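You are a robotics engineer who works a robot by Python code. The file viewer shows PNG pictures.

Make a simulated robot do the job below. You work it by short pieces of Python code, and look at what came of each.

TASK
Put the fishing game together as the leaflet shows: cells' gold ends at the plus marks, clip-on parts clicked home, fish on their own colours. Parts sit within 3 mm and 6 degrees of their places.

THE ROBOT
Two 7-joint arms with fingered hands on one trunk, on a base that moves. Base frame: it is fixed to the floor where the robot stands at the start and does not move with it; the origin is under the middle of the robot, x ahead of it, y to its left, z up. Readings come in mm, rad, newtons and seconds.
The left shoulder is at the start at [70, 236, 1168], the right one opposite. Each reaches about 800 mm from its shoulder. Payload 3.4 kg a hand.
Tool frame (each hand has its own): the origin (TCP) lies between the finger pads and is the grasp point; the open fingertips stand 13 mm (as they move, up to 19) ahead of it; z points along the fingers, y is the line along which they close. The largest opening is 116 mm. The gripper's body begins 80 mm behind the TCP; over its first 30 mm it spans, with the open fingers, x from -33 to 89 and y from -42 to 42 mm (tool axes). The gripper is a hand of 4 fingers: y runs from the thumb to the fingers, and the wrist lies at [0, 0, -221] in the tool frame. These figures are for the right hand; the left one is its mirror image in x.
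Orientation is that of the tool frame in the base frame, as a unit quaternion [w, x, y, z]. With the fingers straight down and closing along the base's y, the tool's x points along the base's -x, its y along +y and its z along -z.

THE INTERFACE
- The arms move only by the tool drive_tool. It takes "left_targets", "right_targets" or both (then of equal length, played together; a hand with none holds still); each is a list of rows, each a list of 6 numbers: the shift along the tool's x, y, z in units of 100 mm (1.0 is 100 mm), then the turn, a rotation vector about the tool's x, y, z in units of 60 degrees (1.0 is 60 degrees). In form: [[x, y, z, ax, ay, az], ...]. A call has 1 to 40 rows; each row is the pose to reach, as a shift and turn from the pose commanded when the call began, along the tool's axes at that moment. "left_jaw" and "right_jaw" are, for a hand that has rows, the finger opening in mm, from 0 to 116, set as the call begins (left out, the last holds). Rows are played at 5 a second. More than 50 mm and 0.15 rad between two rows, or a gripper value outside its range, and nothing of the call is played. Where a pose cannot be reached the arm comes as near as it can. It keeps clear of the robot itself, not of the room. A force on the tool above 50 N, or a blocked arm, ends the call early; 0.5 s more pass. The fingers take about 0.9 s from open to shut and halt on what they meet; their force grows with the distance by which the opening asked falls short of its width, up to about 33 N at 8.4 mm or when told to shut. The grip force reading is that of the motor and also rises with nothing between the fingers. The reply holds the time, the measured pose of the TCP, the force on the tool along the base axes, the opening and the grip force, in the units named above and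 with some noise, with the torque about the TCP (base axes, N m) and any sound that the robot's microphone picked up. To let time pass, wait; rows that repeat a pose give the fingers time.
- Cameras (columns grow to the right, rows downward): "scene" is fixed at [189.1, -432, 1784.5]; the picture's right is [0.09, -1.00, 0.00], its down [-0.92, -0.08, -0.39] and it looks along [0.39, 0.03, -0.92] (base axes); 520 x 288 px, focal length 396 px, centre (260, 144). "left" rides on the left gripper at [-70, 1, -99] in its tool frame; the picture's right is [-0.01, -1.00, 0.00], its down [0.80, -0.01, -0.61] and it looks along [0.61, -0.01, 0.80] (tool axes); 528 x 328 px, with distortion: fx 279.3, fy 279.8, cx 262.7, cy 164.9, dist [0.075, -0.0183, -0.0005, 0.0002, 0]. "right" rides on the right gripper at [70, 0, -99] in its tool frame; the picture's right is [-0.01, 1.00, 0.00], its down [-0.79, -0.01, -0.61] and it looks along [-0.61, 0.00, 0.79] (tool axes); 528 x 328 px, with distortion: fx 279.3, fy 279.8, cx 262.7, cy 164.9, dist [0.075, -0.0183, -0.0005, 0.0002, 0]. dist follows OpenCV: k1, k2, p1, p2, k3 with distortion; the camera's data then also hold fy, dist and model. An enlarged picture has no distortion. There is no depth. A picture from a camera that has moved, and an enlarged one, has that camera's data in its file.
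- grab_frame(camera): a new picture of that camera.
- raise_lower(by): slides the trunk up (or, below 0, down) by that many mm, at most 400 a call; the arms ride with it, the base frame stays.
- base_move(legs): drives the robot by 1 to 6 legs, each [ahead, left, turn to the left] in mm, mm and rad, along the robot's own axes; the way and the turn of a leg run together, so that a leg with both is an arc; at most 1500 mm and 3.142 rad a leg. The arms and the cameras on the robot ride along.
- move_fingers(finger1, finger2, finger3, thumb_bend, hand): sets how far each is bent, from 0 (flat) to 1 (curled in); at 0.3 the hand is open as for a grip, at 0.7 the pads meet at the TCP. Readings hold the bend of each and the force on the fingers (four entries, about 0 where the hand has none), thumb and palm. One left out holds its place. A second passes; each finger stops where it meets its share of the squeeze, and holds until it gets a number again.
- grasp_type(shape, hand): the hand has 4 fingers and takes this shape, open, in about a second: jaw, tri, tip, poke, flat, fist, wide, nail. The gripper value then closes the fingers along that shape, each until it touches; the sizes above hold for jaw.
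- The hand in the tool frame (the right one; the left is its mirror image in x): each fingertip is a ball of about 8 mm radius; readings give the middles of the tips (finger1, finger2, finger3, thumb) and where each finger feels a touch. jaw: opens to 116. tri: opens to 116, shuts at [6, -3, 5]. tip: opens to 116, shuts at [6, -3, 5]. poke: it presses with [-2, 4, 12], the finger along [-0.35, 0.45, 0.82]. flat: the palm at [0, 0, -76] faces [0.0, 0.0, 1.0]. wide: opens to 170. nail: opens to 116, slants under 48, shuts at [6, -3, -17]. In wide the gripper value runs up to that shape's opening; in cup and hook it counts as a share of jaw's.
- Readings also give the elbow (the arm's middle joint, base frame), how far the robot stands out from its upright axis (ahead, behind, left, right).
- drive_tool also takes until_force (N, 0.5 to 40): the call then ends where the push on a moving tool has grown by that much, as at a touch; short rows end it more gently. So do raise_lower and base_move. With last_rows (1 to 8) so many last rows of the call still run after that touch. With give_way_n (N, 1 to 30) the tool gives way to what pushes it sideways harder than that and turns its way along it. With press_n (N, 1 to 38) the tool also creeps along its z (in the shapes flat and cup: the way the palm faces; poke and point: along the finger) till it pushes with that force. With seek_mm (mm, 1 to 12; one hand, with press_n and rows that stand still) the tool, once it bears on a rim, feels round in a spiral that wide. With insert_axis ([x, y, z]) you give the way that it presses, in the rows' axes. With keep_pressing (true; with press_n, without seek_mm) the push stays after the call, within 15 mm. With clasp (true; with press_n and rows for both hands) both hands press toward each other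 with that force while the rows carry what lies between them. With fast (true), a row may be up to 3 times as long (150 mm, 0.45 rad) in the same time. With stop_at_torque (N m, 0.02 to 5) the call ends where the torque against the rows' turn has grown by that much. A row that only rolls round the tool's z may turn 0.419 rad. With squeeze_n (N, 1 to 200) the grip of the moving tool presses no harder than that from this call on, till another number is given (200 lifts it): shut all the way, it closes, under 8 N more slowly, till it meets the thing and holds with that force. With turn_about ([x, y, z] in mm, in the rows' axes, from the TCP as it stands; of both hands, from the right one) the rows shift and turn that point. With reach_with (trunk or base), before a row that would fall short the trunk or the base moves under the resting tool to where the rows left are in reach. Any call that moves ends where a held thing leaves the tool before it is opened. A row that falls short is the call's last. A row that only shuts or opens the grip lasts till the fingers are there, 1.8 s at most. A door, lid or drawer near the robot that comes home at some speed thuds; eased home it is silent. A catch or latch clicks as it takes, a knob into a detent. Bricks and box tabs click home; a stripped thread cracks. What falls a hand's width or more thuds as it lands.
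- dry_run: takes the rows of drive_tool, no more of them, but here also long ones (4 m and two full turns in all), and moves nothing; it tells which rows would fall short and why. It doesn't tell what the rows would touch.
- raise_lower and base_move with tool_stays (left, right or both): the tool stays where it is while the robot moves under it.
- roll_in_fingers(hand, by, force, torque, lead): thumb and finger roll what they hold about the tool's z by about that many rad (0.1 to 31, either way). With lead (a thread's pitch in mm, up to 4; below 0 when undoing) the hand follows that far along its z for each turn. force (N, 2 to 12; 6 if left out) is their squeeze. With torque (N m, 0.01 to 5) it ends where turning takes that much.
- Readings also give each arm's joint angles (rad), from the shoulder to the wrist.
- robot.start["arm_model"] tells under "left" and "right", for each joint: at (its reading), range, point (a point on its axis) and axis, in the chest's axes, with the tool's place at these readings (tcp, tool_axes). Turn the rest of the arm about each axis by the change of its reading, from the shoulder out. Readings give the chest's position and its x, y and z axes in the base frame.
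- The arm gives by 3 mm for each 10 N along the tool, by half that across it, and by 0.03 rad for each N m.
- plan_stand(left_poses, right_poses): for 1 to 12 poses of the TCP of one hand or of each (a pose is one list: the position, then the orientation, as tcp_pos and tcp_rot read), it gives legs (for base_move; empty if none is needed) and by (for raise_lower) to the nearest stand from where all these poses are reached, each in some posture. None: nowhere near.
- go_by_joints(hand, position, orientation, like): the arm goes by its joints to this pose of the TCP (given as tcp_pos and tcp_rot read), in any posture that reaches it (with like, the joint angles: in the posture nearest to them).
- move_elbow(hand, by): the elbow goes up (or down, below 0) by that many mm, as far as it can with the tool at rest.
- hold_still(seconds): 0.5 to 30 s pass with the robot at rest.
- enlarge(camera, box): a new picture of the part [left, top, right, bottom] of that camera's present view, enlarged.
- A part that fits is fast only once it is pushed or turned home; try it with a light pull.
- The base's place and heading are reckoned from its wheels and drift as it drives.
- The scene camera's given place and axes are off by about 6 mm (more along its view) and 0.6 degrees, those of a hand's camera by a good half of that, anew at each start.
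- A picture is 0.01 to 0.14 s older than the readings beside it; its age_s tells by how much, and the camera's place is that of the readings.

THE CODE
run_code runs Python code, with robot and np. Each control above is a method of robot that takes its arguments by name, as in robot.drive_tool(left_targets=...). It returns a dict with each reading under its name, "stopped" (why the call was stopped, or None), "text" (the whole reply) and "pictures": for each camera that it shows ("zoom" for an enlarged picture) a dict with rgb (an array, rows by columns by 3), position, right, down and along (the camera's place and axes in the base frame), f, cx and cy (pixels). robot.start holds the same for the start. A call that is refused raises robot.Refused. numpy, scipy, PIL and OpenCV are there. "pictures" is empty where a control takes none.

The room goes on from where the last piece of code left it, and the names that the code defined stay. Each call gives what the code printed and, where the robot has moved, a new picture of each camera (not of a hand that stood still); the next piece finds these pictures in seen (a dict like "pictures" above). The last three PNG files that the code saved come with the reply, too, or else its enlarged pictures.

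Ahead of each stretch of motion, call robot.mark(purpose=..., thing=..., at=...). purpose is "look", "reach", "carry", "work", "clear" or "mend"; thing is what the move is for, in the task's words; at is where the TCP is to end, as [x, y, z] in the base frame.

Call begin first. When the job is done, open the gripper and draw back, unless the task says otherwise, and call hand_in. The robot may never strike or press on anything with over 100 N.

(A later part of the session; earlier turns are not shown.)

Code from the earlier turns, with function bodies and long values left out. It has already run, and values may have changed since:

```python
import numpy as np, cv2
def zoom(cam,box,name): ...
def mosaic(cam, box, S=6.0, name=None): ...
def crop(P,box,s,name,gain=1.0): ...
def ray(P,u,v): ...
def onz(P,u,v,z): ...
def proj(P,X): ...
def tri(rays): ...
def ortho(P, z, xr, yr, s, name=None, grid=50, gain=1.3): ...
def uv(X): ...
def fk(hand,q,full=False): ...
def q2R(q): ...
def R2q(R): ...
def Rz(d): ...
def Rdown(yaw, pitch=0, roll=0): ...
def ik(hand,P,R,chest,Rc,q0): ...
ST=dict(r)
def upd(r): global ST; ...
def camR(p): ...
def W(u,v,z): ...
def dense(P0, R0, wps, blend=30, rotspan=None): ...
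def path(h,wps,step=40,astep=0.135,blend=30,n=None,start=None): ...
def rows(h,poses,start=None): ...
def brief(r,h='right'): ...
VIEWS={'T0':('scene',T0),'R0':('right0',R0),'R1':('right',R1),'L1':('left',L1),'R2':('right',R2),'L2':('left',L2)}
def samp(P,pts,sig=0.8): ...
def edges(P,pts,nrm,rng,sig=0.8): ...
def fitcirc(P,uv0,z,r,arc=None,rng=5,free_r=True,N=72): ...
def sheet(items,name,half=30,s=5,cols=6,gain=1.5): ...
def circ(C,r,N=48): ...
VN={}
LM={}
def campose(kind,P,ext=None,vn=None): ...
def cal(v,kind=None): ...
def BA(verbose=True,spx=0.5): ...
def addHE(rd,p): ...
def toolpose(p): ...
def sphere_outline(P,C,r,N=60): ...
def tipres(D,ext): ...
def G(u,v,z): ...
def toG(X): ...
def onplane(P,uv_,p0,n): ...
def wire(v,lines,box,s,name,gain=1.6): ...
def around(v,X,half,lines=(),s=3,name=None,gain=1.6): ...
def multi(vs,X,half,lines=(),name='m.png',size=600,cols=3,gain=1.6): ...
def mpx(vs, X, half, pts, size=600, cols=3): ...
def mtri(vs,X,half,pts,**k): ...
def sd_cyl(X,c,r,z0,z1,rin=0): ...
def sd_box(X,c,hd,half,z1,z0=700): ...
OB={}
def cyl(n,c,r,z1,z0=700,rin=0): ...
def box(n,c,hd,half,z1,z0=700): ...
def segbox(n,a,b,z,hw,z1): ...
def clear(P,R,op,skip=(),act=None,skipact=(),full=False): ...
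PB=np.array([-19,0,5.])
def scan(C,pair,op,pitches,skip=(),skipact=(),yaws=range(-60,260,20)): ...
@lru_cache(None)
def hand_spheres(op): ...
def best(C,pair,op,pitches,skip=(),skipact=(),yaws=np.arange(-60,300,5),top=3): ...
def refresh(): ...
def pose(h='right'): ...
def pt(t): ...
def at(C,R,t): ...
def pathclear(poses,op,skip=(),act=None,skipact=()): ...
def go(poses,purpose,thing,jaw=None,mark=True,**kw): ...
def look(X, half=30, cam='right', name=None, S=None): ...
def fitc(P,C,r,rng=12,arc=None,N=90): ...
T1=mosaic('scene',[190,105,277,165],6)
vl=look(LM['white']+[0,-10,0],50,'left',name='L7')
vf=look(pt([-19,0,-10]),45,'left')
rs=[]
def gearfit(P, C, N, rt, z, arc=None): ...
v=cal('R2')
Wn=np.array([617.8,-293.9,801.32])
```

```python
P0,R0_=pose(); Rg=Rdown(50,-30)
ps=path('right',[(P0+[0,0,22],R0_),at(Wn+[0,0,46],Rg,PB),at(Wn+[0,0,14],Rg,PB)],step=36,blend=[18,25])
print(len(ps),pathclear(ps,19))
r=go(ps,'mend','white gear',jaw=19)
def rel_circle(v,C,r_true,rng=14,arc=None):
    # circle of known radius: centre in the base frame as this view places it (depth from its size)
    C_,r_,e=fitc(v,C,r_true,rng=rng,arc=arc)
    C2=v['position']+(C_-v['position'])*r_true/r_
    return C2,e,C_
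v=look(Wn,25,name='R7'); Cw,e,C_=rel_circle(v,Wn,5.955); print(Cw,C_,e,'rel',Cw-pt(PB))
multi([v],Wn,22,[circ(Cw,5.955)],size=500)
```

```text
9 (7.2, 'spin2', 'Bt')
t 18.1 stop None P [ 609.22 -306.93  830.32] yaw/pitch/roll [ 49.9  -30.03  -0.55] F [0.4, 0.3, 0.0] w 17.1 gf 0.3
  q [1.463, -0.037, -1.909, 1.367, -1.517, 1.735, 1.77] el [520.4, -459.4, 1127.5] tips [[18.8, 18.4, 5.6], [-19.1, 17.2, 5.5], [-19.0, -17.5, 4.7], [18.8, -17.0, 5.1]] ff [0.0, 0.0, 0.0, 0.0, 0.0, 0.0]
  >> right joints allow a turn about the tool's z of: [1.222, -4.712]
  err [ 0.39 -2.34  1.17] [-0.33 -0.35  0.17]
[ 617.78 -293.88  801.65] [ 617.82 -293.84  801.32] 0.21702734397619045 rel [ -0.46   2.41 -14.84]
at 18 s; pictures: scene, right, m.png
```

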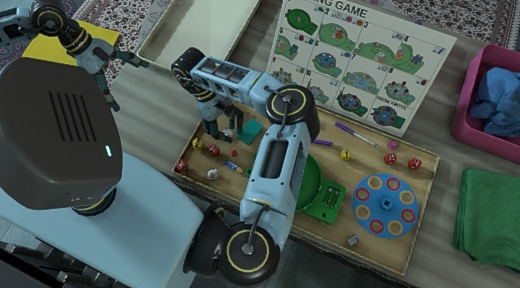

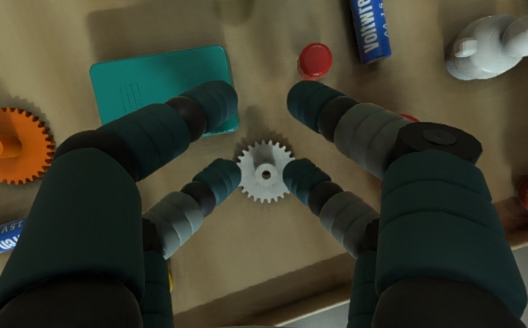

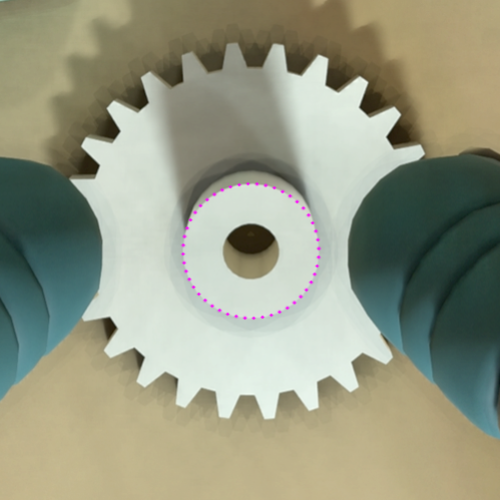

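```python
P0,R0_=pose()
d=Cw-[0,0,0.7]-pt(PB)
ps=[(P0+d*np.array([a,a,b]),R0_) for a,b in ((0.6,0.35),(1,0.75),(1,0.95),(1,1))]
r=go(ps,'mend','white gear')
v=look(Wn,20,name='R8'); Cw,e,C_=rel_circle(v,Cw,5.955); print(Cw,C_,e,'rel',Cw-pt(PB))
multi([v],Wn,22,[circ(Cw,5.955)],size=500)
```

```text
t 19.2 stop None P [ 610.14 -303.    814.55] yaw/pitch/roll [ 50.03 -29.87  -0.5 ] F [-0.5, -0.5, 0.5] w 17.1 gf 0.0
  q [1.433, -0.056, -1.929, 1.333, -1.534, 1.712, 1.765] el [515.6, -454.3, 1119.7] tips [[18.8, 18.4, 5.6], [-19.1, 17.2, 5.5], [-19.0, -17.5, 4.7], [18.8, -17.0, 5.1]] ff [0.1, 0.0, 0.0, 0.0, 0.0, 0.1]
  >> right joints allow a turn about the tool's z of: [1.222, -4.712]
  err [ 1.38  1.51 -0.23] [ 0.15 -0.07  0.11]
[ 618.73 -292.66  800.98] [ 618.65 -292.74  801.65] 0.22778237224420775 rel [-0.43 -0.35  0.22]
at 19 s; pictures: scene, right, m.png
```

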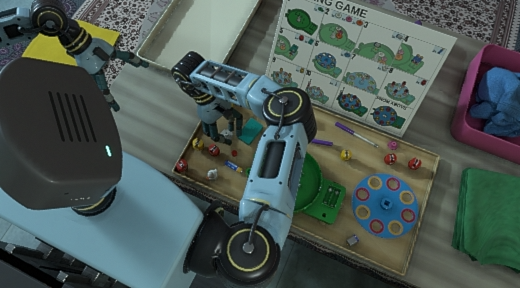

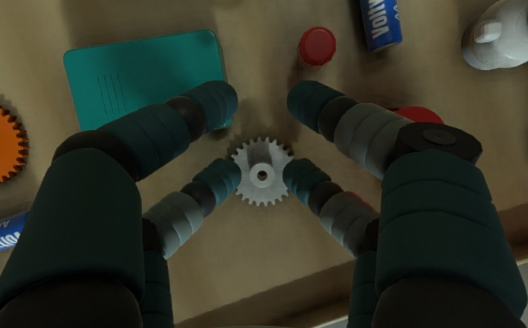

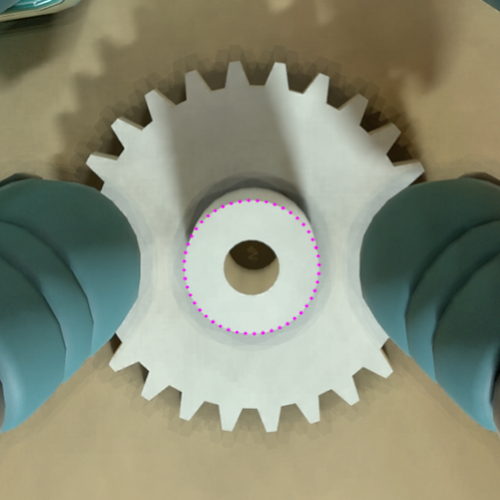

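```python
P0,R0_=pose()
d=Cw-[0,0,0.7]-pt(PB)
r=go([(P0+d,R0_)]*5,'mend','white gear',jaw=0,squeeze_n=8)
ARC=lambda y:np.r_[y-50:y+50:4,y+130:y+230:4]
v=look(Wn,20,name='R9'); Cw,e,C_=rel_circle(v,pt(PB)+[0,0,0.7],5.955,arc=ARC(50)); print(Cw,C_,e,'rel',Cw-pt(PB))
vl=look(Wn,25,'left')
multi([v,vl],Wn,22,[circ(Cw,5.955)],size=600)
```

```text
t 21.0 stop None P [ 608.5  -303.61  814.58] yaw/pitch/roll [ 49.91 -29.76  -0.57] F [-0.1, -0.5, 1.2] w 0.0 gf 8.2
  q [1.431, -0.056, -1.93, 1.335, -1.536, 1.71, 1.766] el [518.7, -453.4, 1119.8] tips [[18.7, 7.5, 4.5], [-19.3, 10.8, 4.8], [-19.2, -11.6, 5.0], [19.3, -3.1, 4.4]] ff [0.0, 7.8, 7.9, 0.1, 0.0, 0.0]
  >> right_touch: [-, [-18.1, 5.3, 5.4], [-20.2, -6.4, 4.8], -]
  >> right joints allow a turn about the tool's z of: [1.222, -4.712]
  err [-1.22 -0.26  0.5 ] [ 0.05 -0.11 -0.09]
[ 617.41 -293.12  801.64] [ 617.43 -293.11  801.51] 0.2214182692540317 rel [-0.15 -0.2   0.84]
at 21 s; pictures: scene, right, m.png
```

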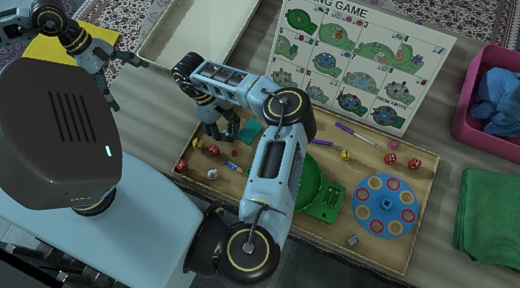

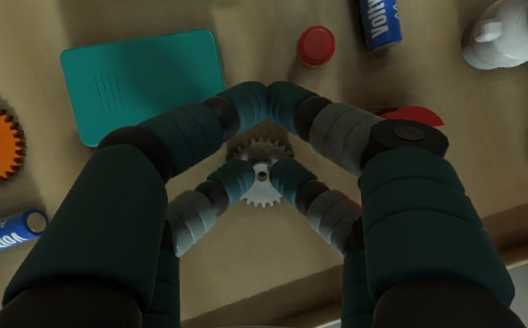

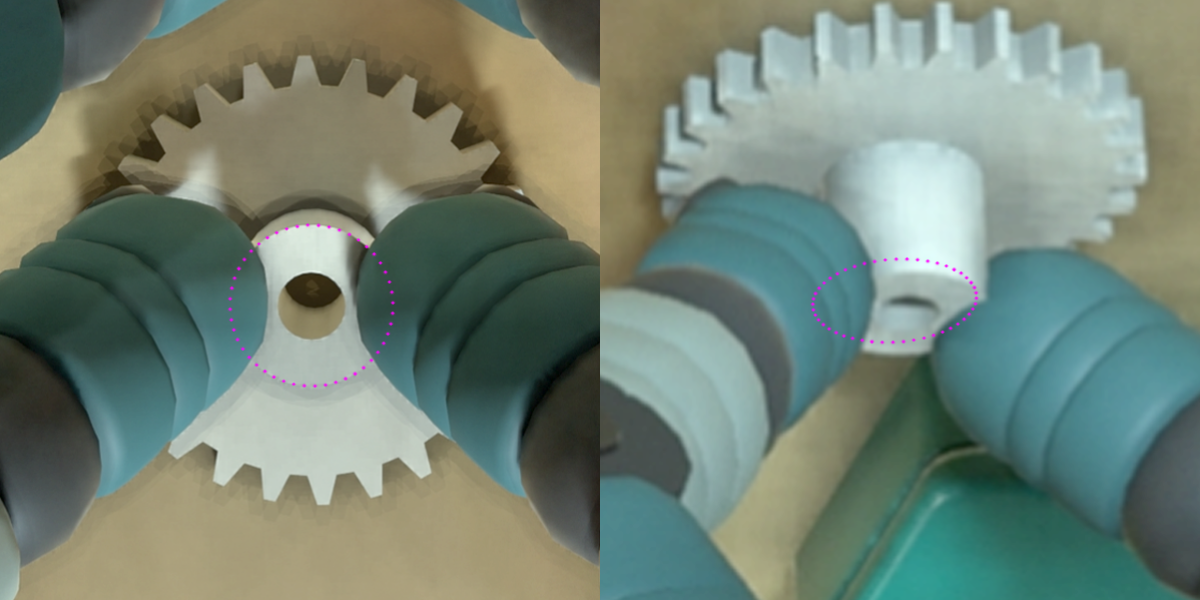

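```python
P0,R0_=pose()
hub_t=R0_.T@(Cw-P0); print(hub_t)
R9=v
r=go([(P0+[0,0,z],R0_) for z in (3,10,16,18)],'carry','white gear')
v=look(pt(hub_t),20,name='R10'); Cw2,e,C_=rel_circle(v,pt(hub_t),5.955,arc=ARC(50)); P1,R1_=pose(); print(R1_.T@(Cw2-P1),e)
vl=look(pt(hub_t),25,'left')
multi([v,vl],pt(hub_t)-[0,0,5],22,[circ(Cw2,5.955),circ(Cw2-[0,0,11],17.5,90)],size=700)
```

```text
[-18.37  -0.02   4.4 ]
t 22.3 stop None P [ 608.04 -303.53  832.05] yaw/pitch/roll [ 49.92 -29.88  -0.5 ] F [0.1, 1.3, -0.4] w 0.0 gf 8.1
  q [1.464, -0.042, -1.906, 1.367, -1.513, 1.737, 1.773] el [514.3, -457.4, 1129.5] tips [[18.7, 7.5, 4.5], [-19.0, 6.0, 2.7], [-18.9, -5.2, 3.1], [19.2, -3.9, 3.8]] ff [0.0, 0.0, 0.0, 0.0, 0.0, 0.1]
  >> right joints allow a turn about the tool's z of: [1.222, -4.712]
  err [-0.46  0.08 -0.53] [-0.05  0.12 -0.03]
[-17.18  -0.13   3.56] 0.5485957112908413
at 22 s; pictures: scene, right, m.png
```

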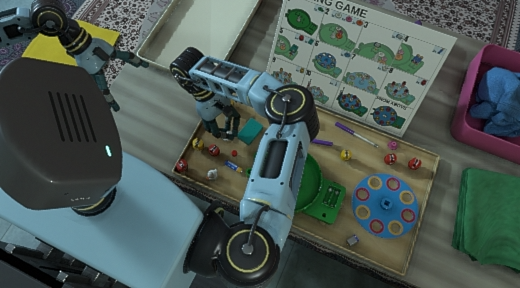

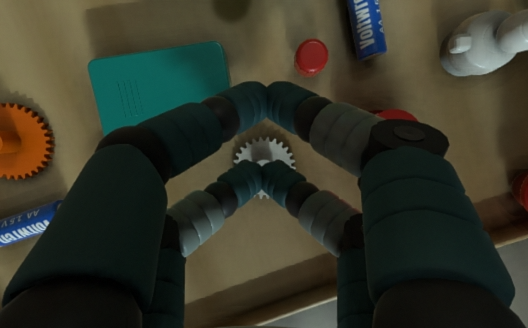

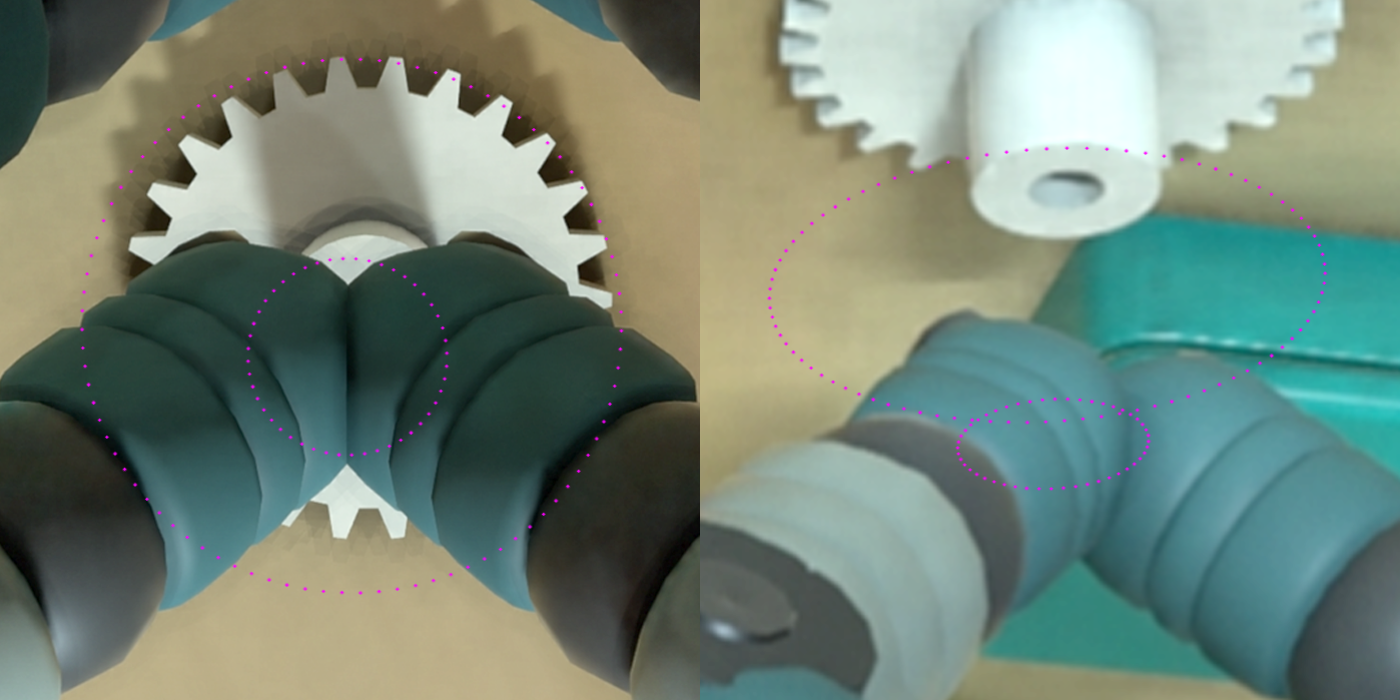

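```python
C,r_,e=fitc(vl,Wn,5.95,rng=10); print(C,r_,e)
print(robot.start['text'][:0])
vl7=cal('L7'); print(fitc(vl7,Wn*[1,1,0]+[0,0,801.32],5.95,rng=6))
print(ST['right_bend'])
```

```text
[ 617.81 -295.49  801.32] 6.052384297715213 0.10949027724057095

(array([ 617.84, -296.28,  801.32]), np.float64(6.088284401499239), np.float64(0.1830419794514519))
[0.7, 0.71, 0.71, 0.7]
at 22 s; pictures: none, as the robot has not moved
```

```python
P0,R0_=pose()
ps=[(P0+[0,0,z],R0_) for z in (8,20,27)]
print(clear(*ps[-1],116,full=True))
r=go(ps,'mend','white gear')
r=upd(robot.grasp_type(shape='nail',hand='right')); refresh(); brief(r)
P0,R0_=pose()
r=go([(P0+[0,0,z],R0_) for z in (-4,-10,-15,-18,-18)],'mend','white gear',jaw=22)
Pt,Rt=pose()
vl=look(pt([0,0,-30]),75,'left',name='L8')
tp=np.array(ST['right_fingertips'])
around(vl,pt([0,0,-30]),70,[[pt(t) for t in tp]],1200,'m.png',2);
```

```text
[(12.7, 'rf2', 'Bt'), (16.6, 'yf2', 'Bt'), (39.1, 'cover', 'Bt'), (40.9, 'yf1', 'Bt')]
t 23.4 stop None P [ 608.82 -302.99  859.67] yaw/pitch/roll [ 50.01 -29.78  -0.53] F [0.0, -0.1, -1.0] w 0.0 gf 8.1
  q [1.513, -0.021, -1.868, 1.415, -1.478, 1.778, 1.792] el [519.2, -463.8, 1146.0] tips [[18.7, 7.5, 4.5], [-19.0, 6.0, 2.7], [-18.9, -5.2, 3.1], [19.2, -3.9, 3.8]] ff [0.0, 0.1, 0.0, 0.0, 0.0, 0.1]
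  >> right joints allow a turn about the tool's z of: [1.222, -4.712]
  err [0.78 0.54 0.62] [ 0.06 -0.09  0.11]
t 24.3 stop None P [ 609.12 -303.45  859.26] yaw/pitch/roll [ 50.05 -29.86  -0.47] F [-0.1, -0.2, -0.3] w 115.9 gf 0.1
  q [1.513, -0.023, -1.868, 1.412, -1.478, 1.778, 1.789] el [518.7, -461.2, 1140.8] tips [[19.2, 59.8, 7.1], [-19.3, 60.8, 6.9], [-18.1, -61.3, 7.4], [18.7, -60.5, 7.1]] ff [0.0, 0.0, 0.0, 0.0, 0.0, 0.0]
t 25.9 stop None P [ 608.5  -303.58  840.94] yaw/pitch/roll [ 49.96 -29.94  -0.46] F [0.5, 0.4, -0.2] w 25.1 gf 3.0
  q [1.482, -0.035, -1.894, 1.384, -1.501, 1.751, 1.78] el [516.4, -461.3, 1134.0] tips [[18.8, 21.3, -17.3], [-19.4, 21.2, -17.5], [-20.0, -21.8, -17.1], [18.8, -21.5, -16.8]] ff [0.1, 0.0, 0.1, 0.0, 0.0, 0.0]
  >> right joints allow a turn about the tool's z of: [1.222, -4.712]
  err [-0.62 -0.13 -0.32] [-0.06  0.06 -0.09]
at 26 s; pictures: scene, right, m.png
```

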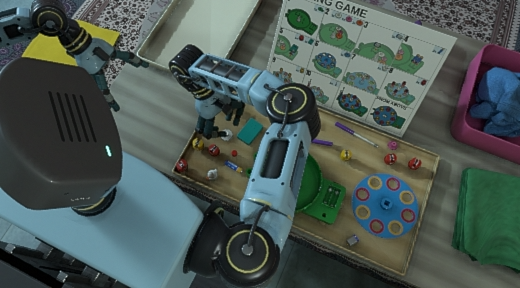

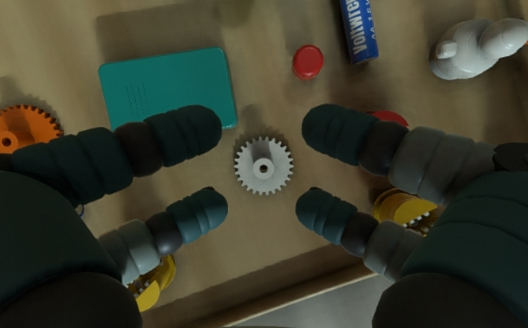

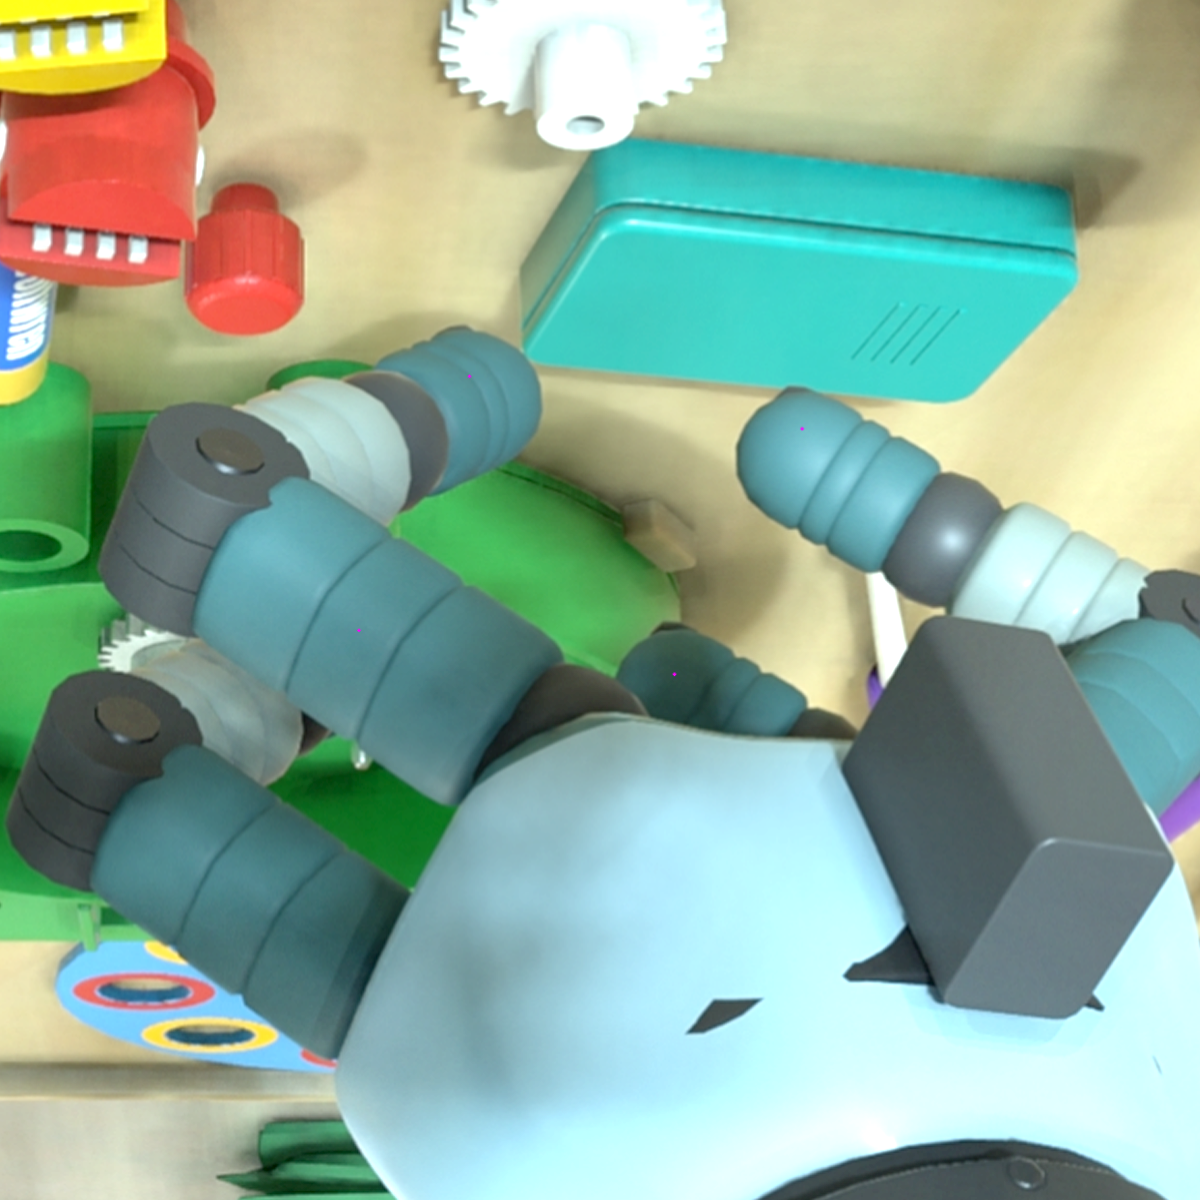

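```python
for nm,p in (('a',(847,770)),('b',(945,1000)),('c',(935,617)),('d',(1030,625)),('e',(1172,860)),('f',(1030,840)),('g',(1075,1015))):
    (P,q),=mpx([vl],pt([0,0,-30]),70,[p],size=1200)
    print(nm,[ (Rt.T@(onplane(P,q,Pt+Rt@[x,0,0],Rt[:,0])-Pt)).round(0).tolist() for x in (-30,-45,-60)])
for nm,p in (('tip',(478,388)),('dist',(395,425)),('kn',(205,520)),('base',(545,730)),('tipb',(800,450)),('distb',(945,540))):
    (P,q),=mpx([vl],pt([0,0,-30]),70,[p],size=1200)
    print(nm,Rt.T@(onplane(P,q,Pt+Rt@[-19,0,0],Rt[:,0])-Pt))
saved=dict(OB)
for k,g,rr in (('pin1','white',17.5),('pin2','pink',15),('pin3','orange',20.5)):
    for dz in (4,10):
        print(k,dz); C=LM[k]*[1,1,0]+[0,0,802.5+dz]
        best(C,'B',17,(0,-5,-50,-60,-70),skip=(k,),skipact=('bowlfloor','spingear'),top=4)
    cyl('P'+g,LM[k],rr,793.7); cyl('P'+g+'hub',LM[k],6,804.7)
OB.clear(); OB.update(saved)
for g,C in (('white',Wn),('pink',LM['pink']),('orange',LM['orange'])):
    print(g); best(C-[0,0,2.3],'B',18,(0,-60,-70),skip=(g+'hub',),skipact=(g,'floor'),top=4)
```

```text
a [[-30.0, 4.0, -93.0], [-45.0, 18.0, -112.0], [-60.0, 32.0, -132.0]]
b [[-30.0, 5.0, -124.0], [-45.0, 19.0, -140.0], [-60.0, 32.0, -157.0]]
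c [[-30.0, -16.0, -66.0], [-45.0, -1.0, -87.0], [-60.0, 15.0, -109.0]]
d [[-30.0, -29.0, -64.0], [-45.0, -12.0, -86.0], [-60.0, 5.0, -108.0]]
e [[-30.0, -30.0, -100.0], [-45.0, -13.0, -119.0], [-60.0, 4.0, -137.0]]
f [[-30.0, -14.0, -100.0], [-45.0, 2.0, -119.0], [-60.0, 17.0, -137.0]]
g [[-30.0, -9.0, -124.0], [-45.0, 6.0, -141.0], [-60.0, 21.0, -157.0]]
tip [-19.    20.29 -19.15]
dist [-19.    32.91 -29.69]
kn [-19.    59.18 -53.19]
base [-19.    27.93 -79.75]
tipb [-19.   -20.96 -20.39]
distb [-19.   -35.3  -34.28]
pin1 4
B 0 [(270, -0.1, 'spin2', 'Af'), (-25, -0.6, 'spin1', 'At'), (40, -1.0, 'spin2', 'Af'), (235, -6.6, 'wall', 'At')]
B -5 [(45, 1.0, 'spin2', 'Af'), (265, 0.9, 'spin2', 'Bf'), (-25, -0.5, 'spin1', 'At'), (230, -6.3, 'spin2', 'Bf')]
B -50 [(135, 1.3, 'pin2', 'Bt'), (175, 1.3, 'cradle', 'Bt'), (-25, 1.1, 'cradle', 'Bt'), (240, -1.1, 'wall', 'Bf')]
B -60 [(175, 1.3, 'cradle', 'Bt'), (135, 0.9, 'pin2', 'Bt'), (-25, -3.1, 'wall', 'Bf'), (80, -3.7, 'wall', 'Bf')]
B -70 [(135, 0.6, 'pin2', 'Bt'), (175, -0.5, 'pin2', 'Bf'), (225, -7.9, 'wall', 'Bf'), (85, -8.1, 'wall', 'Bf')]
pin1 10
B 0 [(270, 1.9, 'spin2', 'Af'), (45, 1.2, 'spin2', 'Bf'), (-25, -0.6, 'spin1', 'At'), (235, -3.7, 'wall', 'At')]
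B -5 [(45, 3.3, 'spin2', 'Bf'), (265, 2.7, 'spin2', 'Bf'), (-25, -0.5, 'spin1', 'At'), (230, -3.6, 'wall', 'At')]
B -50 [(170, 7.0, 'cradle', 'Bt'), (-25, 6.7, 'wall', 'Bf'), (135, 5.0, 'pin2', 'Bt'), (245, 3.3, 'wall', 'Bf')]
B -60 [(170, 6.0, 'pin2', 'Bt'), (140, 4.5, 'pin2', 'Bt'), (-25, 1.9, 'wall', 'Bf'), (240, 0.7, 'wall', 'Bf')]
B -70 [(170, 3.8, 'pin2', 'Bt'), (140, 3.6, 'pin2', 'Bt'), (80, -2.7, 'wall', 'Bf'), (230, -2.8, 'spin1', 'Bf')]
pin2 4
B 0 [(235, -1.5, 'spin2', 'Af'), (5, -1.8, 'spin2', 'Bf'), (-60, -3.2, 'spin1', 'At'), (45, -5.9, 'wall', 'At')]
B -5 [(230, 0.1, 'spin2', 'Af'), (5, -0.4, 'spin2', 'Af'), (-60, -3.1, 'spin1', 'At'), (50, -5.2, 'wall', 'At')]
B -50 [(290, 1.5, 'Pwhitehub', 'Bt'), (95, 0.5, 'Pwhitehub', 'Bt'), (145, 0.1, 'spin2', 'Bf'), (205, -0.0, 'wall', 'Bf')]
B -60 [(140, -0.3, 'Pwhitehub', 'Bt'), (95, -1.3, 'Pwhitehub', 'Bt'), (-60, -2.8, 'wall', 'Bf'), (200, -3.1, 'wall', 'Bf')]
B -70 [(140, -0.3, 'Pwhitehub', 'Bt'), (95, -3.2, 'Pwhitehub', 'Bt'), (45, -7.1, 'wall', 'Bf'), (190, -7.1, 'wall', 'Bf')]
pin2 10
B 0 [(5, -0.0, 'spin2', 'Bf'), (235, -0.0, 'spin2', 'Af'), (45, -2.9, 'spin2', 'Bf'), (190, -3.1, 'wall', 'At')]
B -5 [(5, 1.8, 'spin2', 'Af'), (230, 1.8, 'spin2', 'Bf'), (50, -2.6, 'spin2', 'Bf'), (185, -2.8, 'wall', 'At')]
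B -50 [(95, 5.3, 'Pwhitehub', 'Bt'), (215, 4.2, 'spin3', 'Af'), (20, 4.1, 'spin3', 'Af'), (290, 4.1, 'Pwhitehub', 'Bt')]
B -60 [(100, 3.5, 'Pwhitehub', 'Bt'), (295, 3.0, 'wall', 'Bf'), (140, 2.8, 'Pwhitehub', 'Bt'), (205, 1.5, 'wall', 'Bf')]
B -70 [(135, 2.5, 'Pwhitehub', 'Bt'), (100, 2.3, 'Pwhitehub', 'Bt'), (-60, -2.4, 'wall', 'Bf'), (35, -2.4, 'wall', 'Bf')]
pin3 4
B 0 [(-50, -0.9, 'spin1', 'Bf'), (130, -1.4, 'wall', 'At'), (10, -1.6, 'spin1', 'Bf'), (250, -3.3, 'spin1', 'At')]
B -5 [(125, -0.2, 'spin1', 'Bf'), (20, -0.8, 'deck', 'At'), (-45, -1.6, 'spin1', 'Bf'), (70, -1.8, 'deck', 'At')]
B -50 [(250, 2.8, 'Ppinkhub', 'Bt'), (90, 2.4, 'Ppinkhub', 'Bt'), (50, 0.9, 'Ppinkhub', 'Bt'), (-20, -3.9, 'spin3', 'Af')]
B -60 [(90, 2.2, 'spin1', 'Bf'), (250, -0.3, 'wall', 'Bf'), (50, -0.9, 'Ppinkhub', 'Bt'), (180, -2.6, 'wall', 'Bf')]
B -70 [(85, 1.4, 'Ppinkhub', 'Bt'), (50, -2.7, 'Ppinkhub', 'Bt'), (-10, -6.6, 'wall', 'Bf'), (155, -6.9, 'wall', 'Bf')]
pin3 10
B 0 [(15, 0.4, 'wall', 'At'), (-50, 0.1, 'spin2', 'Bf'), (70, 0.1, 'wall', 'At'), (130, 0.1, 'spin2', 'Bf')]
B -5 [(20, 1.2, 'wall', 'At'), (120, 1.0, 'wall', 'At'), (70, 0.8, 'wall', 'At'), (190, 0.0, 'spin2', 'Af')]
B -50 [(55, 5.4, 'Ppinkhub', 'Bt'), (85, 4.8, 'Ppinkhub', 'Bt'), (250, 3.2, 'spin2', 'At'), (-30, -0.6, 'spin3', 'Af')]
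B -60 [(250, 5.2, 'Ppinkhub', 'Bt'), (85, 4.8, 'Ppinkhub', 'Bt'), (55, 4.2, 'spin1', 'Bf'), (-30, 0.0, 'spin3', 'At')]
B -70 [(85, 4.2, 'spin1', 'Bf'), (250, -1.0, 'wall', 'Bf'), (260, -1.1, 'wall', 'Bf'), (165, -1.6, 'spin1', 'Bt')]
white
B 0 [(225, 4.5, 'floor', 'At'), (-25, 3.6, 'cover', 'Bt'), (265, 3.0, 'rf2', 'Af'), (160, 2.1, 'cover', 'Bt')]
B -60 [(285, 11.2, 'knob', 'Bf'), (15, 3.6, 'cover', 'Bt'), (245, 2.4, 'cover', 'Bf'), (50, 1.0, 'yf1', 'Bf')]
B -70 [(280, 6.6, 'cover', 'Bf'), (55, 1.4, 'yf1', 'Bf'), (225, -5.0, 'cover', 'Bf'), (170, -6.6, 'rf2', 'Bf')]
pink
B 0 [(-15, -3.9, 'rf3', 'At'), (130, -4.1, 'leaflet', 'At'), (190, -4.2, 'leaflet', 'At'), (210, -7.5, 'rim1', 'Bt')]
B -60 [(150, 1.1, 'rf3', 'Bf'), (90, -8.3, 'rf3', 'Bf'), (250, -8.3, 'rim1', 'Bt'), (190, -10.1, 'rf4', 'Bf')]
B -70 [(150, 0.4, 'rodB', 'Bf'), (90, -8.3, 'rim1', 'Bt'), (235, -10.8, 'rf4', 'Bf'), (200, -14.5, 'rf3', 'Bf')]
orange
B 0 [(100, 4.5, 'floor', 'At'), (160, 1.9, 'rim1', 'At'), (245, -5.7, 'batB', 'At')]
B -60 [(175, 10.9, 'batB', 'Bt'), (65, 7.8, 'rim1', 'Bf'), (260, 7.1, 'yf3', 'palm')]
B -70 [(170, 7.3, 'cover', 'Bf'), (60, 1.9, 'rim1', 'Bf'), (210, -1.1, 'yf3', 'Bf'), (90, -7.5, 'yf1', 'palm')]
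at 26 s; pictures: none, as the robot has not moved
```

```python
SHAPE=['tip']
def _hs(op):
    y=op/2+8; k=(y-24)/42
    if SHAPE[0]=='tip': tz=4.3; dist=(32.3+k*33,-13); kn=(47.5+k*15,-39+k*2)
    else: tz=-18; dist=(y+13,-31); kn=(59+(y-21)*0.6,-53)
    base=(29,-78); pts=[];tag=[]
    for x in (19,-19):
        for sg in (1,-1):
            ch=[(y,tz,8.1),(dist[0],dist[1],8.8),(kn[0],kn[1],11),(base[0],base[1],12)]
            for j in range(3):
                for t in np.linspace(0,1,5,endpoint=False):
                    a=np.array(ch[j])*(1-t)+np.array(ch[j+1])*t; pts.append([x,sg*a[0],a[1],a[2]]); tag.append(('A' if x>0 else 'B')+('t' if j==0 else 'f'))
            for dx in (-3.5,3.5): pts.append([x+dx,sg*(y+1.5),tz+8,1]); tag.append(('A' if x>0 else 'B')+'t')
    for x in np.linspace(-23,23,4):
        for yy in np.linspace(-32,32,5):
            for z in (-88,-112): pts.append([x,yy,z,11]); tag.append('palm')
    for x in (45,60,78):
        for yy in (-8,8):
            for z in (-97,-115): pts.append([x,yy,z,15]); tag.append('cam')
    for z in (-100,-122): pts.append([-45,0,z,13]); tag.append('rear')
    for z,rr in ((-150,45),(-185,50),(-221,62)): pts.append([0,0,z,rr]); tag.append('wrist')
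    return np.array(pts),np.array(tag)
hand_spheres.cache_clear()
PA=np.array([19,0,4.3]); PB=np.array([-19,0,4.3])
saved=dict(OB)
for k,g,rr in (('pin1','white',17.5),('pin2','pink',15),('pin3','orange',20.5)):
    for dz in (3,8):
        print(k,dz); C=LM[k]*[1,1,0]+[0,0,802.7+dz]
        best(C,'B',(8,14),(0,),skip=(k,),skipact=('bowlfloor','spingear'),top=5); best(C,'A',(14,8),(0,),skip=(k,),skipact=('bowlfloor','spingear'),top=5)
    cyl('P'+g,LM[k],rr,793.7); cyl('P'+g+'hub',LM[k],6,804.7)
OB.clear(); OB.update(saved)
for g,C in (('white',Wn),('orange',LM['orange'])):
    print(g); scan(C-[0,0,2],'B',14,(0,),skip=(g+'hub','floor'),skipact=(g,),yaws=range(-20,300,15));  scan(C-[0,0,2],'A',14,(0,),skip=(g+'hub','floor'),skipact=(g,),yaws=range(-20,300,15))
```

```text
pin1 3
B 0 [(40, 0.2, 'spin2', 'Af'), (270, -0.8, 'cradle', 'At'), (-25, -4.1, 'spin1', 'At'), (80, -5.1, 'wall', 'At'), (235, -5.3, 'spin2', 'Bf')]
A 0 [(220, 0.2, 'spin2', 'Bf'), (90, -0.8, 'cradle', 'Bt'), (155, -4.1, 'spin1', 'Bt'), (260, -5.1, 'wall', 'Bt'), (55, -5.3, 'spin2', 'Af')]
pin1 8
B 0 [(270, 2.5, 'spin2', 'Af'), (40, 1.6, 'spin2', 'Af'), (80, -2.9, 'wall', 'At'), (230, -3.2, 'wall', 'At'), (-25, -4.1, 'spin1', 'At')]
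A 0 [(90, 2.5, 'spin2', 'Bf'), (220, 1.6, 'spin2', 'Bf'), (260, -2.9, 'wall', 'Bt'), (50, -3.2, 'wall', 'Bt'), (155, -4.1, 'spin1', 'Bt')]
pin2 3
B 0 [(0, -1.3, 'pin3', 'At'), (230, -2.8, 'Pwhitehub', 'At'), (190, -3.9, 'spin2', 'Bf'), (45, -4.3, 'spin2', 'Bf'), (-60, -7.0, 'spin1', 'At')]
A 0 [(180, -1.3, 'pin3', 'Bt'), (50, -2.8, 'Pwhitehub', 'Bt'), (10, -3.9, 'spin2', 'Af'), (225, -4.3, 'spin2', 'Af'), (120, -7.0, 'spin1', 'Bt')]
pin2 8
B 0 [(0, 0.4, 'spin2', 'Af'), (230, -0.2, 'Pwhitehub', 'At'), (190, -2.2, 'spin2', 'Bf'), (50, -2.3, 'wall', 'At'), (-60, -7.0, 'spin1', 'At')]
A 0 [(180, 0.4, 'spin2', 'Bf'), (50, -0.2, 'Pwhitehub', 'Bt'), (10, -2.2, 'spin2', 'Af'), (230, -2.3, 'wall', 'Bt'), (120, -7.0, 'spin1', 'Bt')]
pin3 3
B 0 [(15, 0.2, 'wall', 'At'), (125, -0.0, 'wall', 'At'), (-50, -0.4, 'spin1', 'Bf'), (70, -3.3, 'deck', 'At'), (200, -3.9, 'Ppinkhub', 'At')]
A 0 [(195, 0.2, 'wall', 'Bt'), (-55, -0.0, 'wall', 'Bt'), (130, -0.4, 'spin1', 'Af'), (250, -3.3, 'deck', 'Bt'), (20, -3.9, 'Ppinkhub', 'Bt')]
pin3 8
B 0 [(125, 2.1, 'wall', 'At'), (15, 1.9, 'spin1', 'Bt'), (-50, 0.4, 'spin2', 'Bf'), (70, -1.0, 'deck', 'At'), (200, -2.6, 'spin2', 'Af')]
A 0 [(-55, 2.1, 'wall', 'Bt'), (195, 1.9, 'spin1', 'At'), (130, 0.4, 'spin2', 'Af'), (250, -1.0, 'deck', 'Bt'), (20, -2.6, 'spin2', 'Bf')]
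white
       -20    -5    10    25    40    55    70    85   100   115   130   145   160   175   190   205   220   235   250   265   280   295
B  0   1.0  -4.9 -11.3  -7.3   0.1  -8.0 -10.7  -9.8  -9.3 -10.7  -9.8  -3.1   3.4   1.1   2.3   5.7   8.1   3.0   2.1   4.2  -5.9 -11.3
       -20    -5    10    25    40    55    70    85   100   115   130   145   160   175   190   205   220   235   250   265   280   295
A  0   3.4   1.1   2.3   5.7   8.1   3.0   2.1   4.2  -5.9 -11.3  -7.4  -1.4   1.0  -4.9 -11.3  -7.3   0.1  -8.0 -10.7  -9.8  -9.3 -10.7
orange
       -20    -5    10    25    40    55    70    85   100   115   130   145   160   175   190   205   220   235   250   265   280   295
B  0   6.9   6.0   7.5  11.3  11.6  14.2  14.2  12.9   6.7   2.1  -0.3  -0.3   2.1  -0.2  -2.2  -6.6  -8.8  -8.8  -7.2  -8.8  -8.8  -3.6
       -20    -5    10    25    40    55    70    85   100   115   130   145   160   175   190   205   220   235   250   265   280   295
A  0   2.1  -0.2  -2.2  -6.6  -8.8  -8.8  -7.2  -8.8  -8.8  -3.6   5.8   9.1   6.9   6.0   7.5  11.3  11.6  14.2  14.2  12.9   6.7   2.1
at 26 s; pictures: none, as the robot has not moved
```

```python
Rg=Rdown(40,0)
ps=path('right',[at(Wn+[0,0,44],Rg,PA)],step=30)
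r=go(ps,'mend','white gear')
r=upd(robot.grasp_type(shape='tip',hand='right')); refresh()
P0,R0_=pose(); P1,_=at(Wn+[0,0,14],Rg,PA)
ps=[(P0+(P1-P0)*s,Rg) for s in (0.03,0.15,0.45,0.8,0.95,1)]
r=go(ps,'mend','white gear',jaw=16)
RH=5.98
v=look(Wn,22,name='R11'); Cw,e,C_=rel_circle(v,Wn,RH); print(Cw,C_,e,'rel',Cw-pt(PA))
vl=look(Wn+[0,0,8],30,'left',name='L9')
y=np.mean(np.abs(np.array(ST['right_fingertips'])[[0,3],1]))
multi([v,vl],Wn+[0,0,4],26,[circ(Cw,RH)],size=800)
```

```text
t 27.7 stop None P [ 633.23 -279.89  849.96] yaw/pitch/roll [40.17 -0.03  0.09] F [0.3, -0.3, 0.8] w 21.4 gf 0.1
  q [1.496, 0.288, -1.785, 1.777, -1.691, 1.354, 2.033] el [488.8, -539.9, 1141.7] tips [[19.3, 18.6, -17.2], [-18.5, 18.8, -17.0], [-19.1, -18.3, -17.3], [18.0, -19.3, -17.4]] ff [0.1, 0.0, 0.0, 0.1, 0.0, 0.1]
  >> right joints allow a turn about the tool's z of: [1.222, -4.887]
  err [0.88 1.79 0.34] [0.05 0.08 0.17]
t 30.4 stop None P [ 632.92 -281.73  819.74] yaw/pitch/roll [39.97 -0.05  0.22] F [0.7, -0.5, 0.5] w 17.3 gf 0.0
  q [1.443, 0.276, -1.826, 1.737, -1.742, 1.306, 2.025] el [487.5, -540.6, 1127.5] tips [[19.0, 16.6, 4.4], [-19.2, 16.9, 4.1], [-19.0, -16.0, 4.2], [18.8, -14.8, 4.1]] ff [0.1, 0.1, 0.1, 0.0, 0.0, 0.0]
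  >> right joints allow a turn about the tool's z of: [1.047, -5.061]
  err [ 0.57 -0.04  0.12] [ 0.13  0.18 -0.03]
[ 617.54 -292.04  800.45] [ 617.27 -292.26  801.32] 0.18883935477458855 rel [ -0.81   1.89 -15.01]
at 30 s; pictures: scene, right, m.png
```

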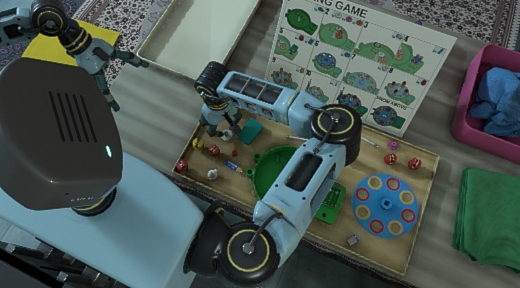

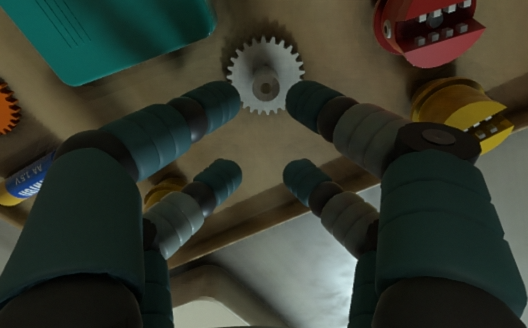

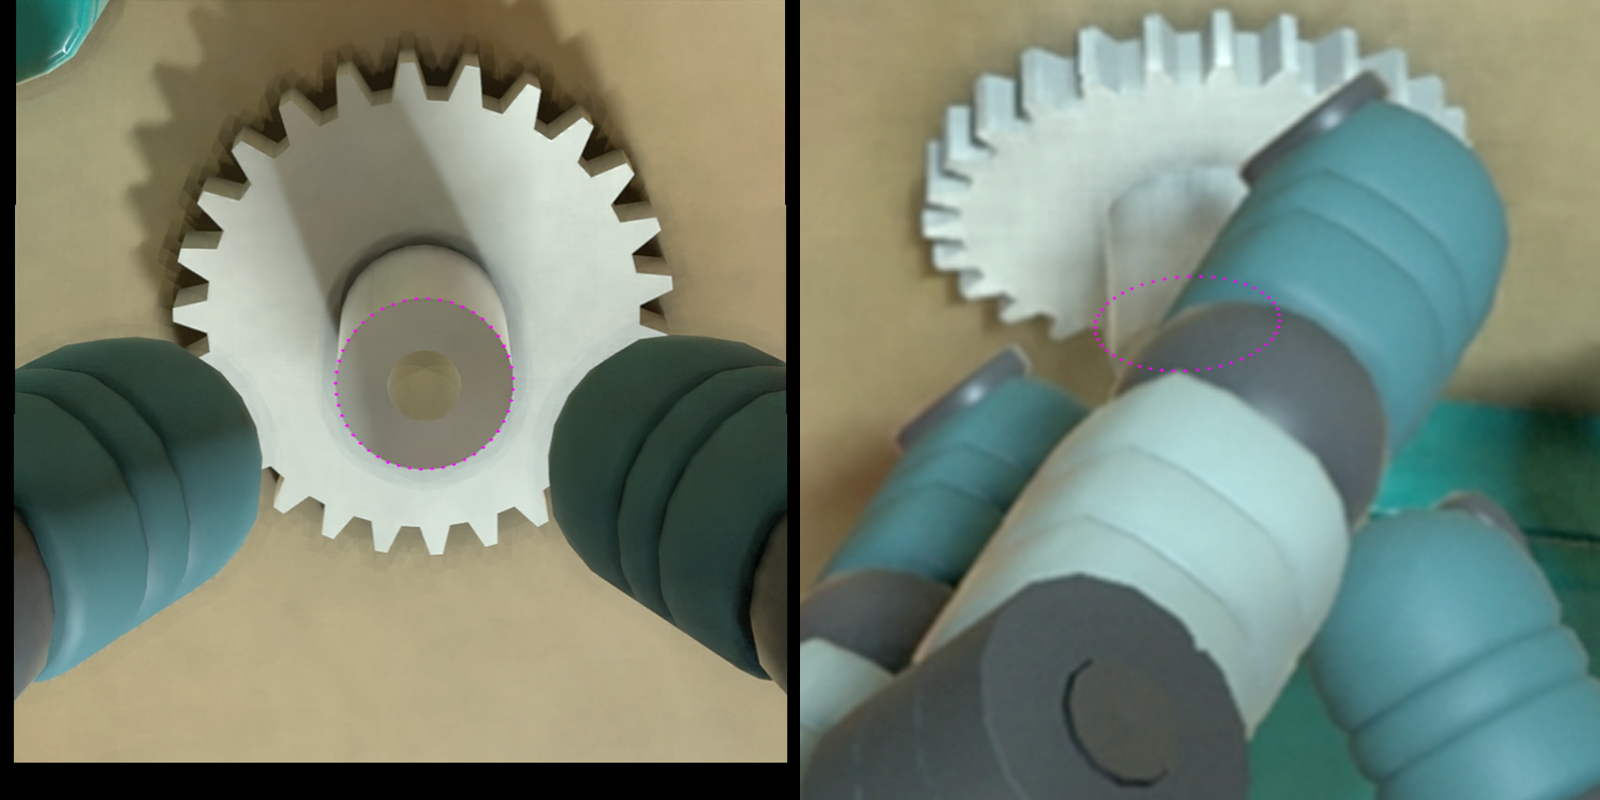

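```python
P0,R0_=pose()
d=Cw-[0,0,2.5]-pt(PA)
ps=[(P0+d*np.array([a,a,b]),R0_) for a,b in ((0.7,0.3),(1,0.62),(1,0.85),(1,0.96),(1,1))]
r=go(ps,'mend','white gear',jaw=12)
v=look(Wn,20,name='R12'); Cw2,e,C_=rel_circle(v,pt(PA)+[0,0,2],RH,arc=ARC(40)); print(Cw2,C_,e,'rel',Cw2-pt(PA))
vl=look(Wn,25,'left')
multi([v,vl],Wn,22,[circ(Cw2,RH)],size=700)
```

```text
t 31.7 stop None P [ 631.58 -281.67  803.7 ] yaw/pitch/roll [40.   -0.08  0.19] F [-0.1, 0.5, 1.1] w 11.3 gf 0.0
  q [1.415, 0.265, -1.847, 1.714, -1.77, 1.281, 2.023] el [487.0, -535.1, 1117.0] tips [[19.3, 14.5, 3.9], [-18.5, 13.9, 4.6], [-18.7, -13.5, 3.6], [18.5, -13.6, 4.8]] ff [0.1, 0.0, 0.0, 0.1, 1.2, 0.0]
  >> right_touch: [-, -, -, [18.2, -14.6, 14.6]]
  >> right joints allow a turn about the tool's z of: [1.047, -5.061]
  err [-0.54 -1.82  1.46] [-0.04  0.01  0.04]
[ 617.02 -292.99  800.87] [ 616.83 -293.15  801.42] 0.18515800803858815 rel [0.02 0.88 1.45]
at 32 s; pictures: scene, right, m.png
```

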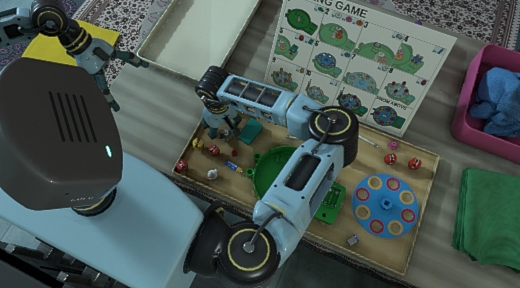

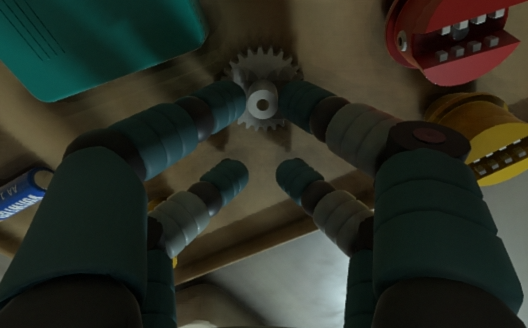

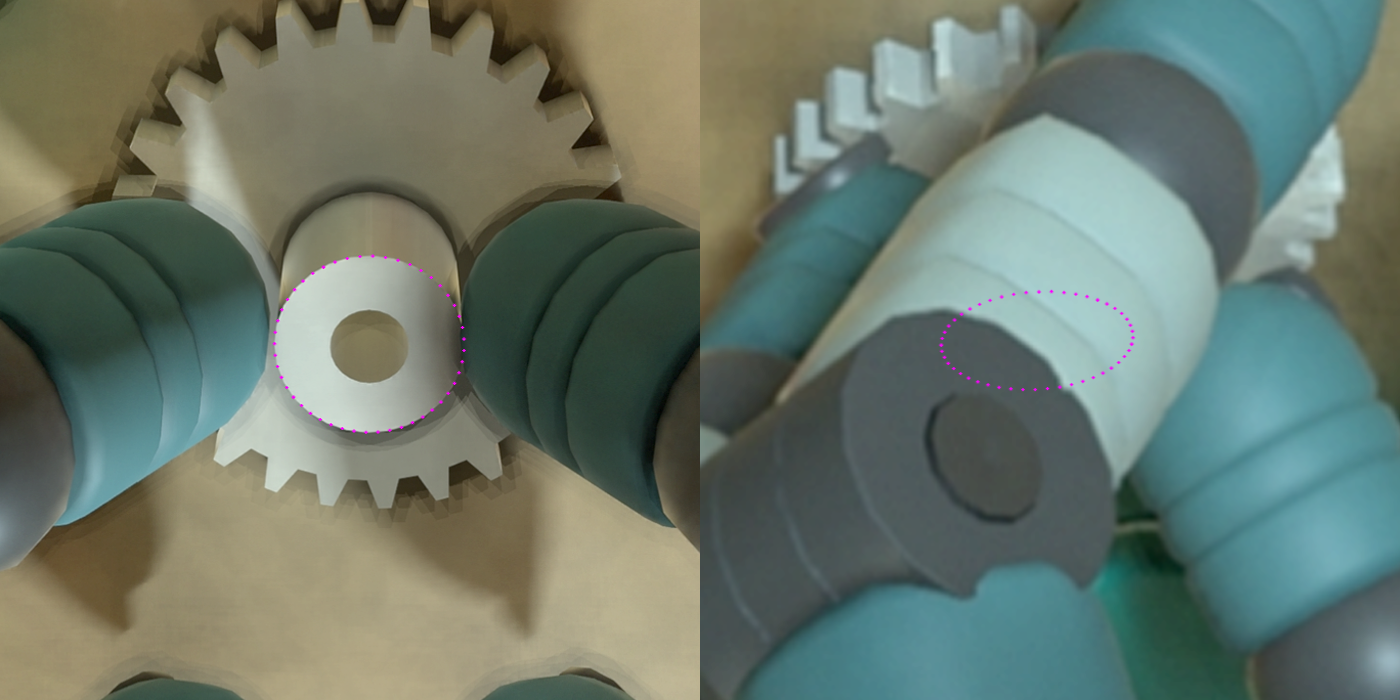

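```python
P0,R0_=pose()
hd=Rz(40)@[1,0,0]
r=go([(P0+hd*0.5+[0,0,-0.3],R0_)]*6,'mend','white gear',jaw=0,squeeze_n=5)
v=look(Wn,20,name='R13'); Cw2,e,C_=rel_circle(v,pt(PA)+[0,0,1.5],RH,arc=ARC(40)); print(Cw2,C_,e,'rel',Cw2-pt(PA))
multi([v],Wn,22,[circ(Cw2,RH)],size=600)
```

```text
t 33.0 stop None P [ 631.73 -281.61  803.51] yaw/pitch/roll [40.01 -0.16  0.14] F [0.2, -0.3, 3.2] w 2.9 gf 4.7
  q [1.415, 0.264, -1.847, 1.71, -1.77, 1.283, 2.021] el [487.6, -533.1, 1116.0] tips [[19.4, 13.0, 5.2], [-18.8, 5.0, 4.2], [-19.1, -7.1, 3.6], [18.8, -10.4, 4.8]] ff [6.2, 0.0, 0.1, 0.0, 7.5, 0.0]
  >> right_touch: [[17.6, 8.3, 6.1], -, -, [19.1, -4.9, 7.7]]
  >> right joints allow a turn about the tool's z of: [1.047, -5.061]
  err [-0.23 -0.26  0.11] [-0.09  0.02  0.01]
[ 616.5  -292.96  802.6 ] [ 617.16 -292.42  800.76] 0.3964110247538245 rel [-0.66  0.86  3.34]
at 33 s; pictures: scene, right, m.png
```

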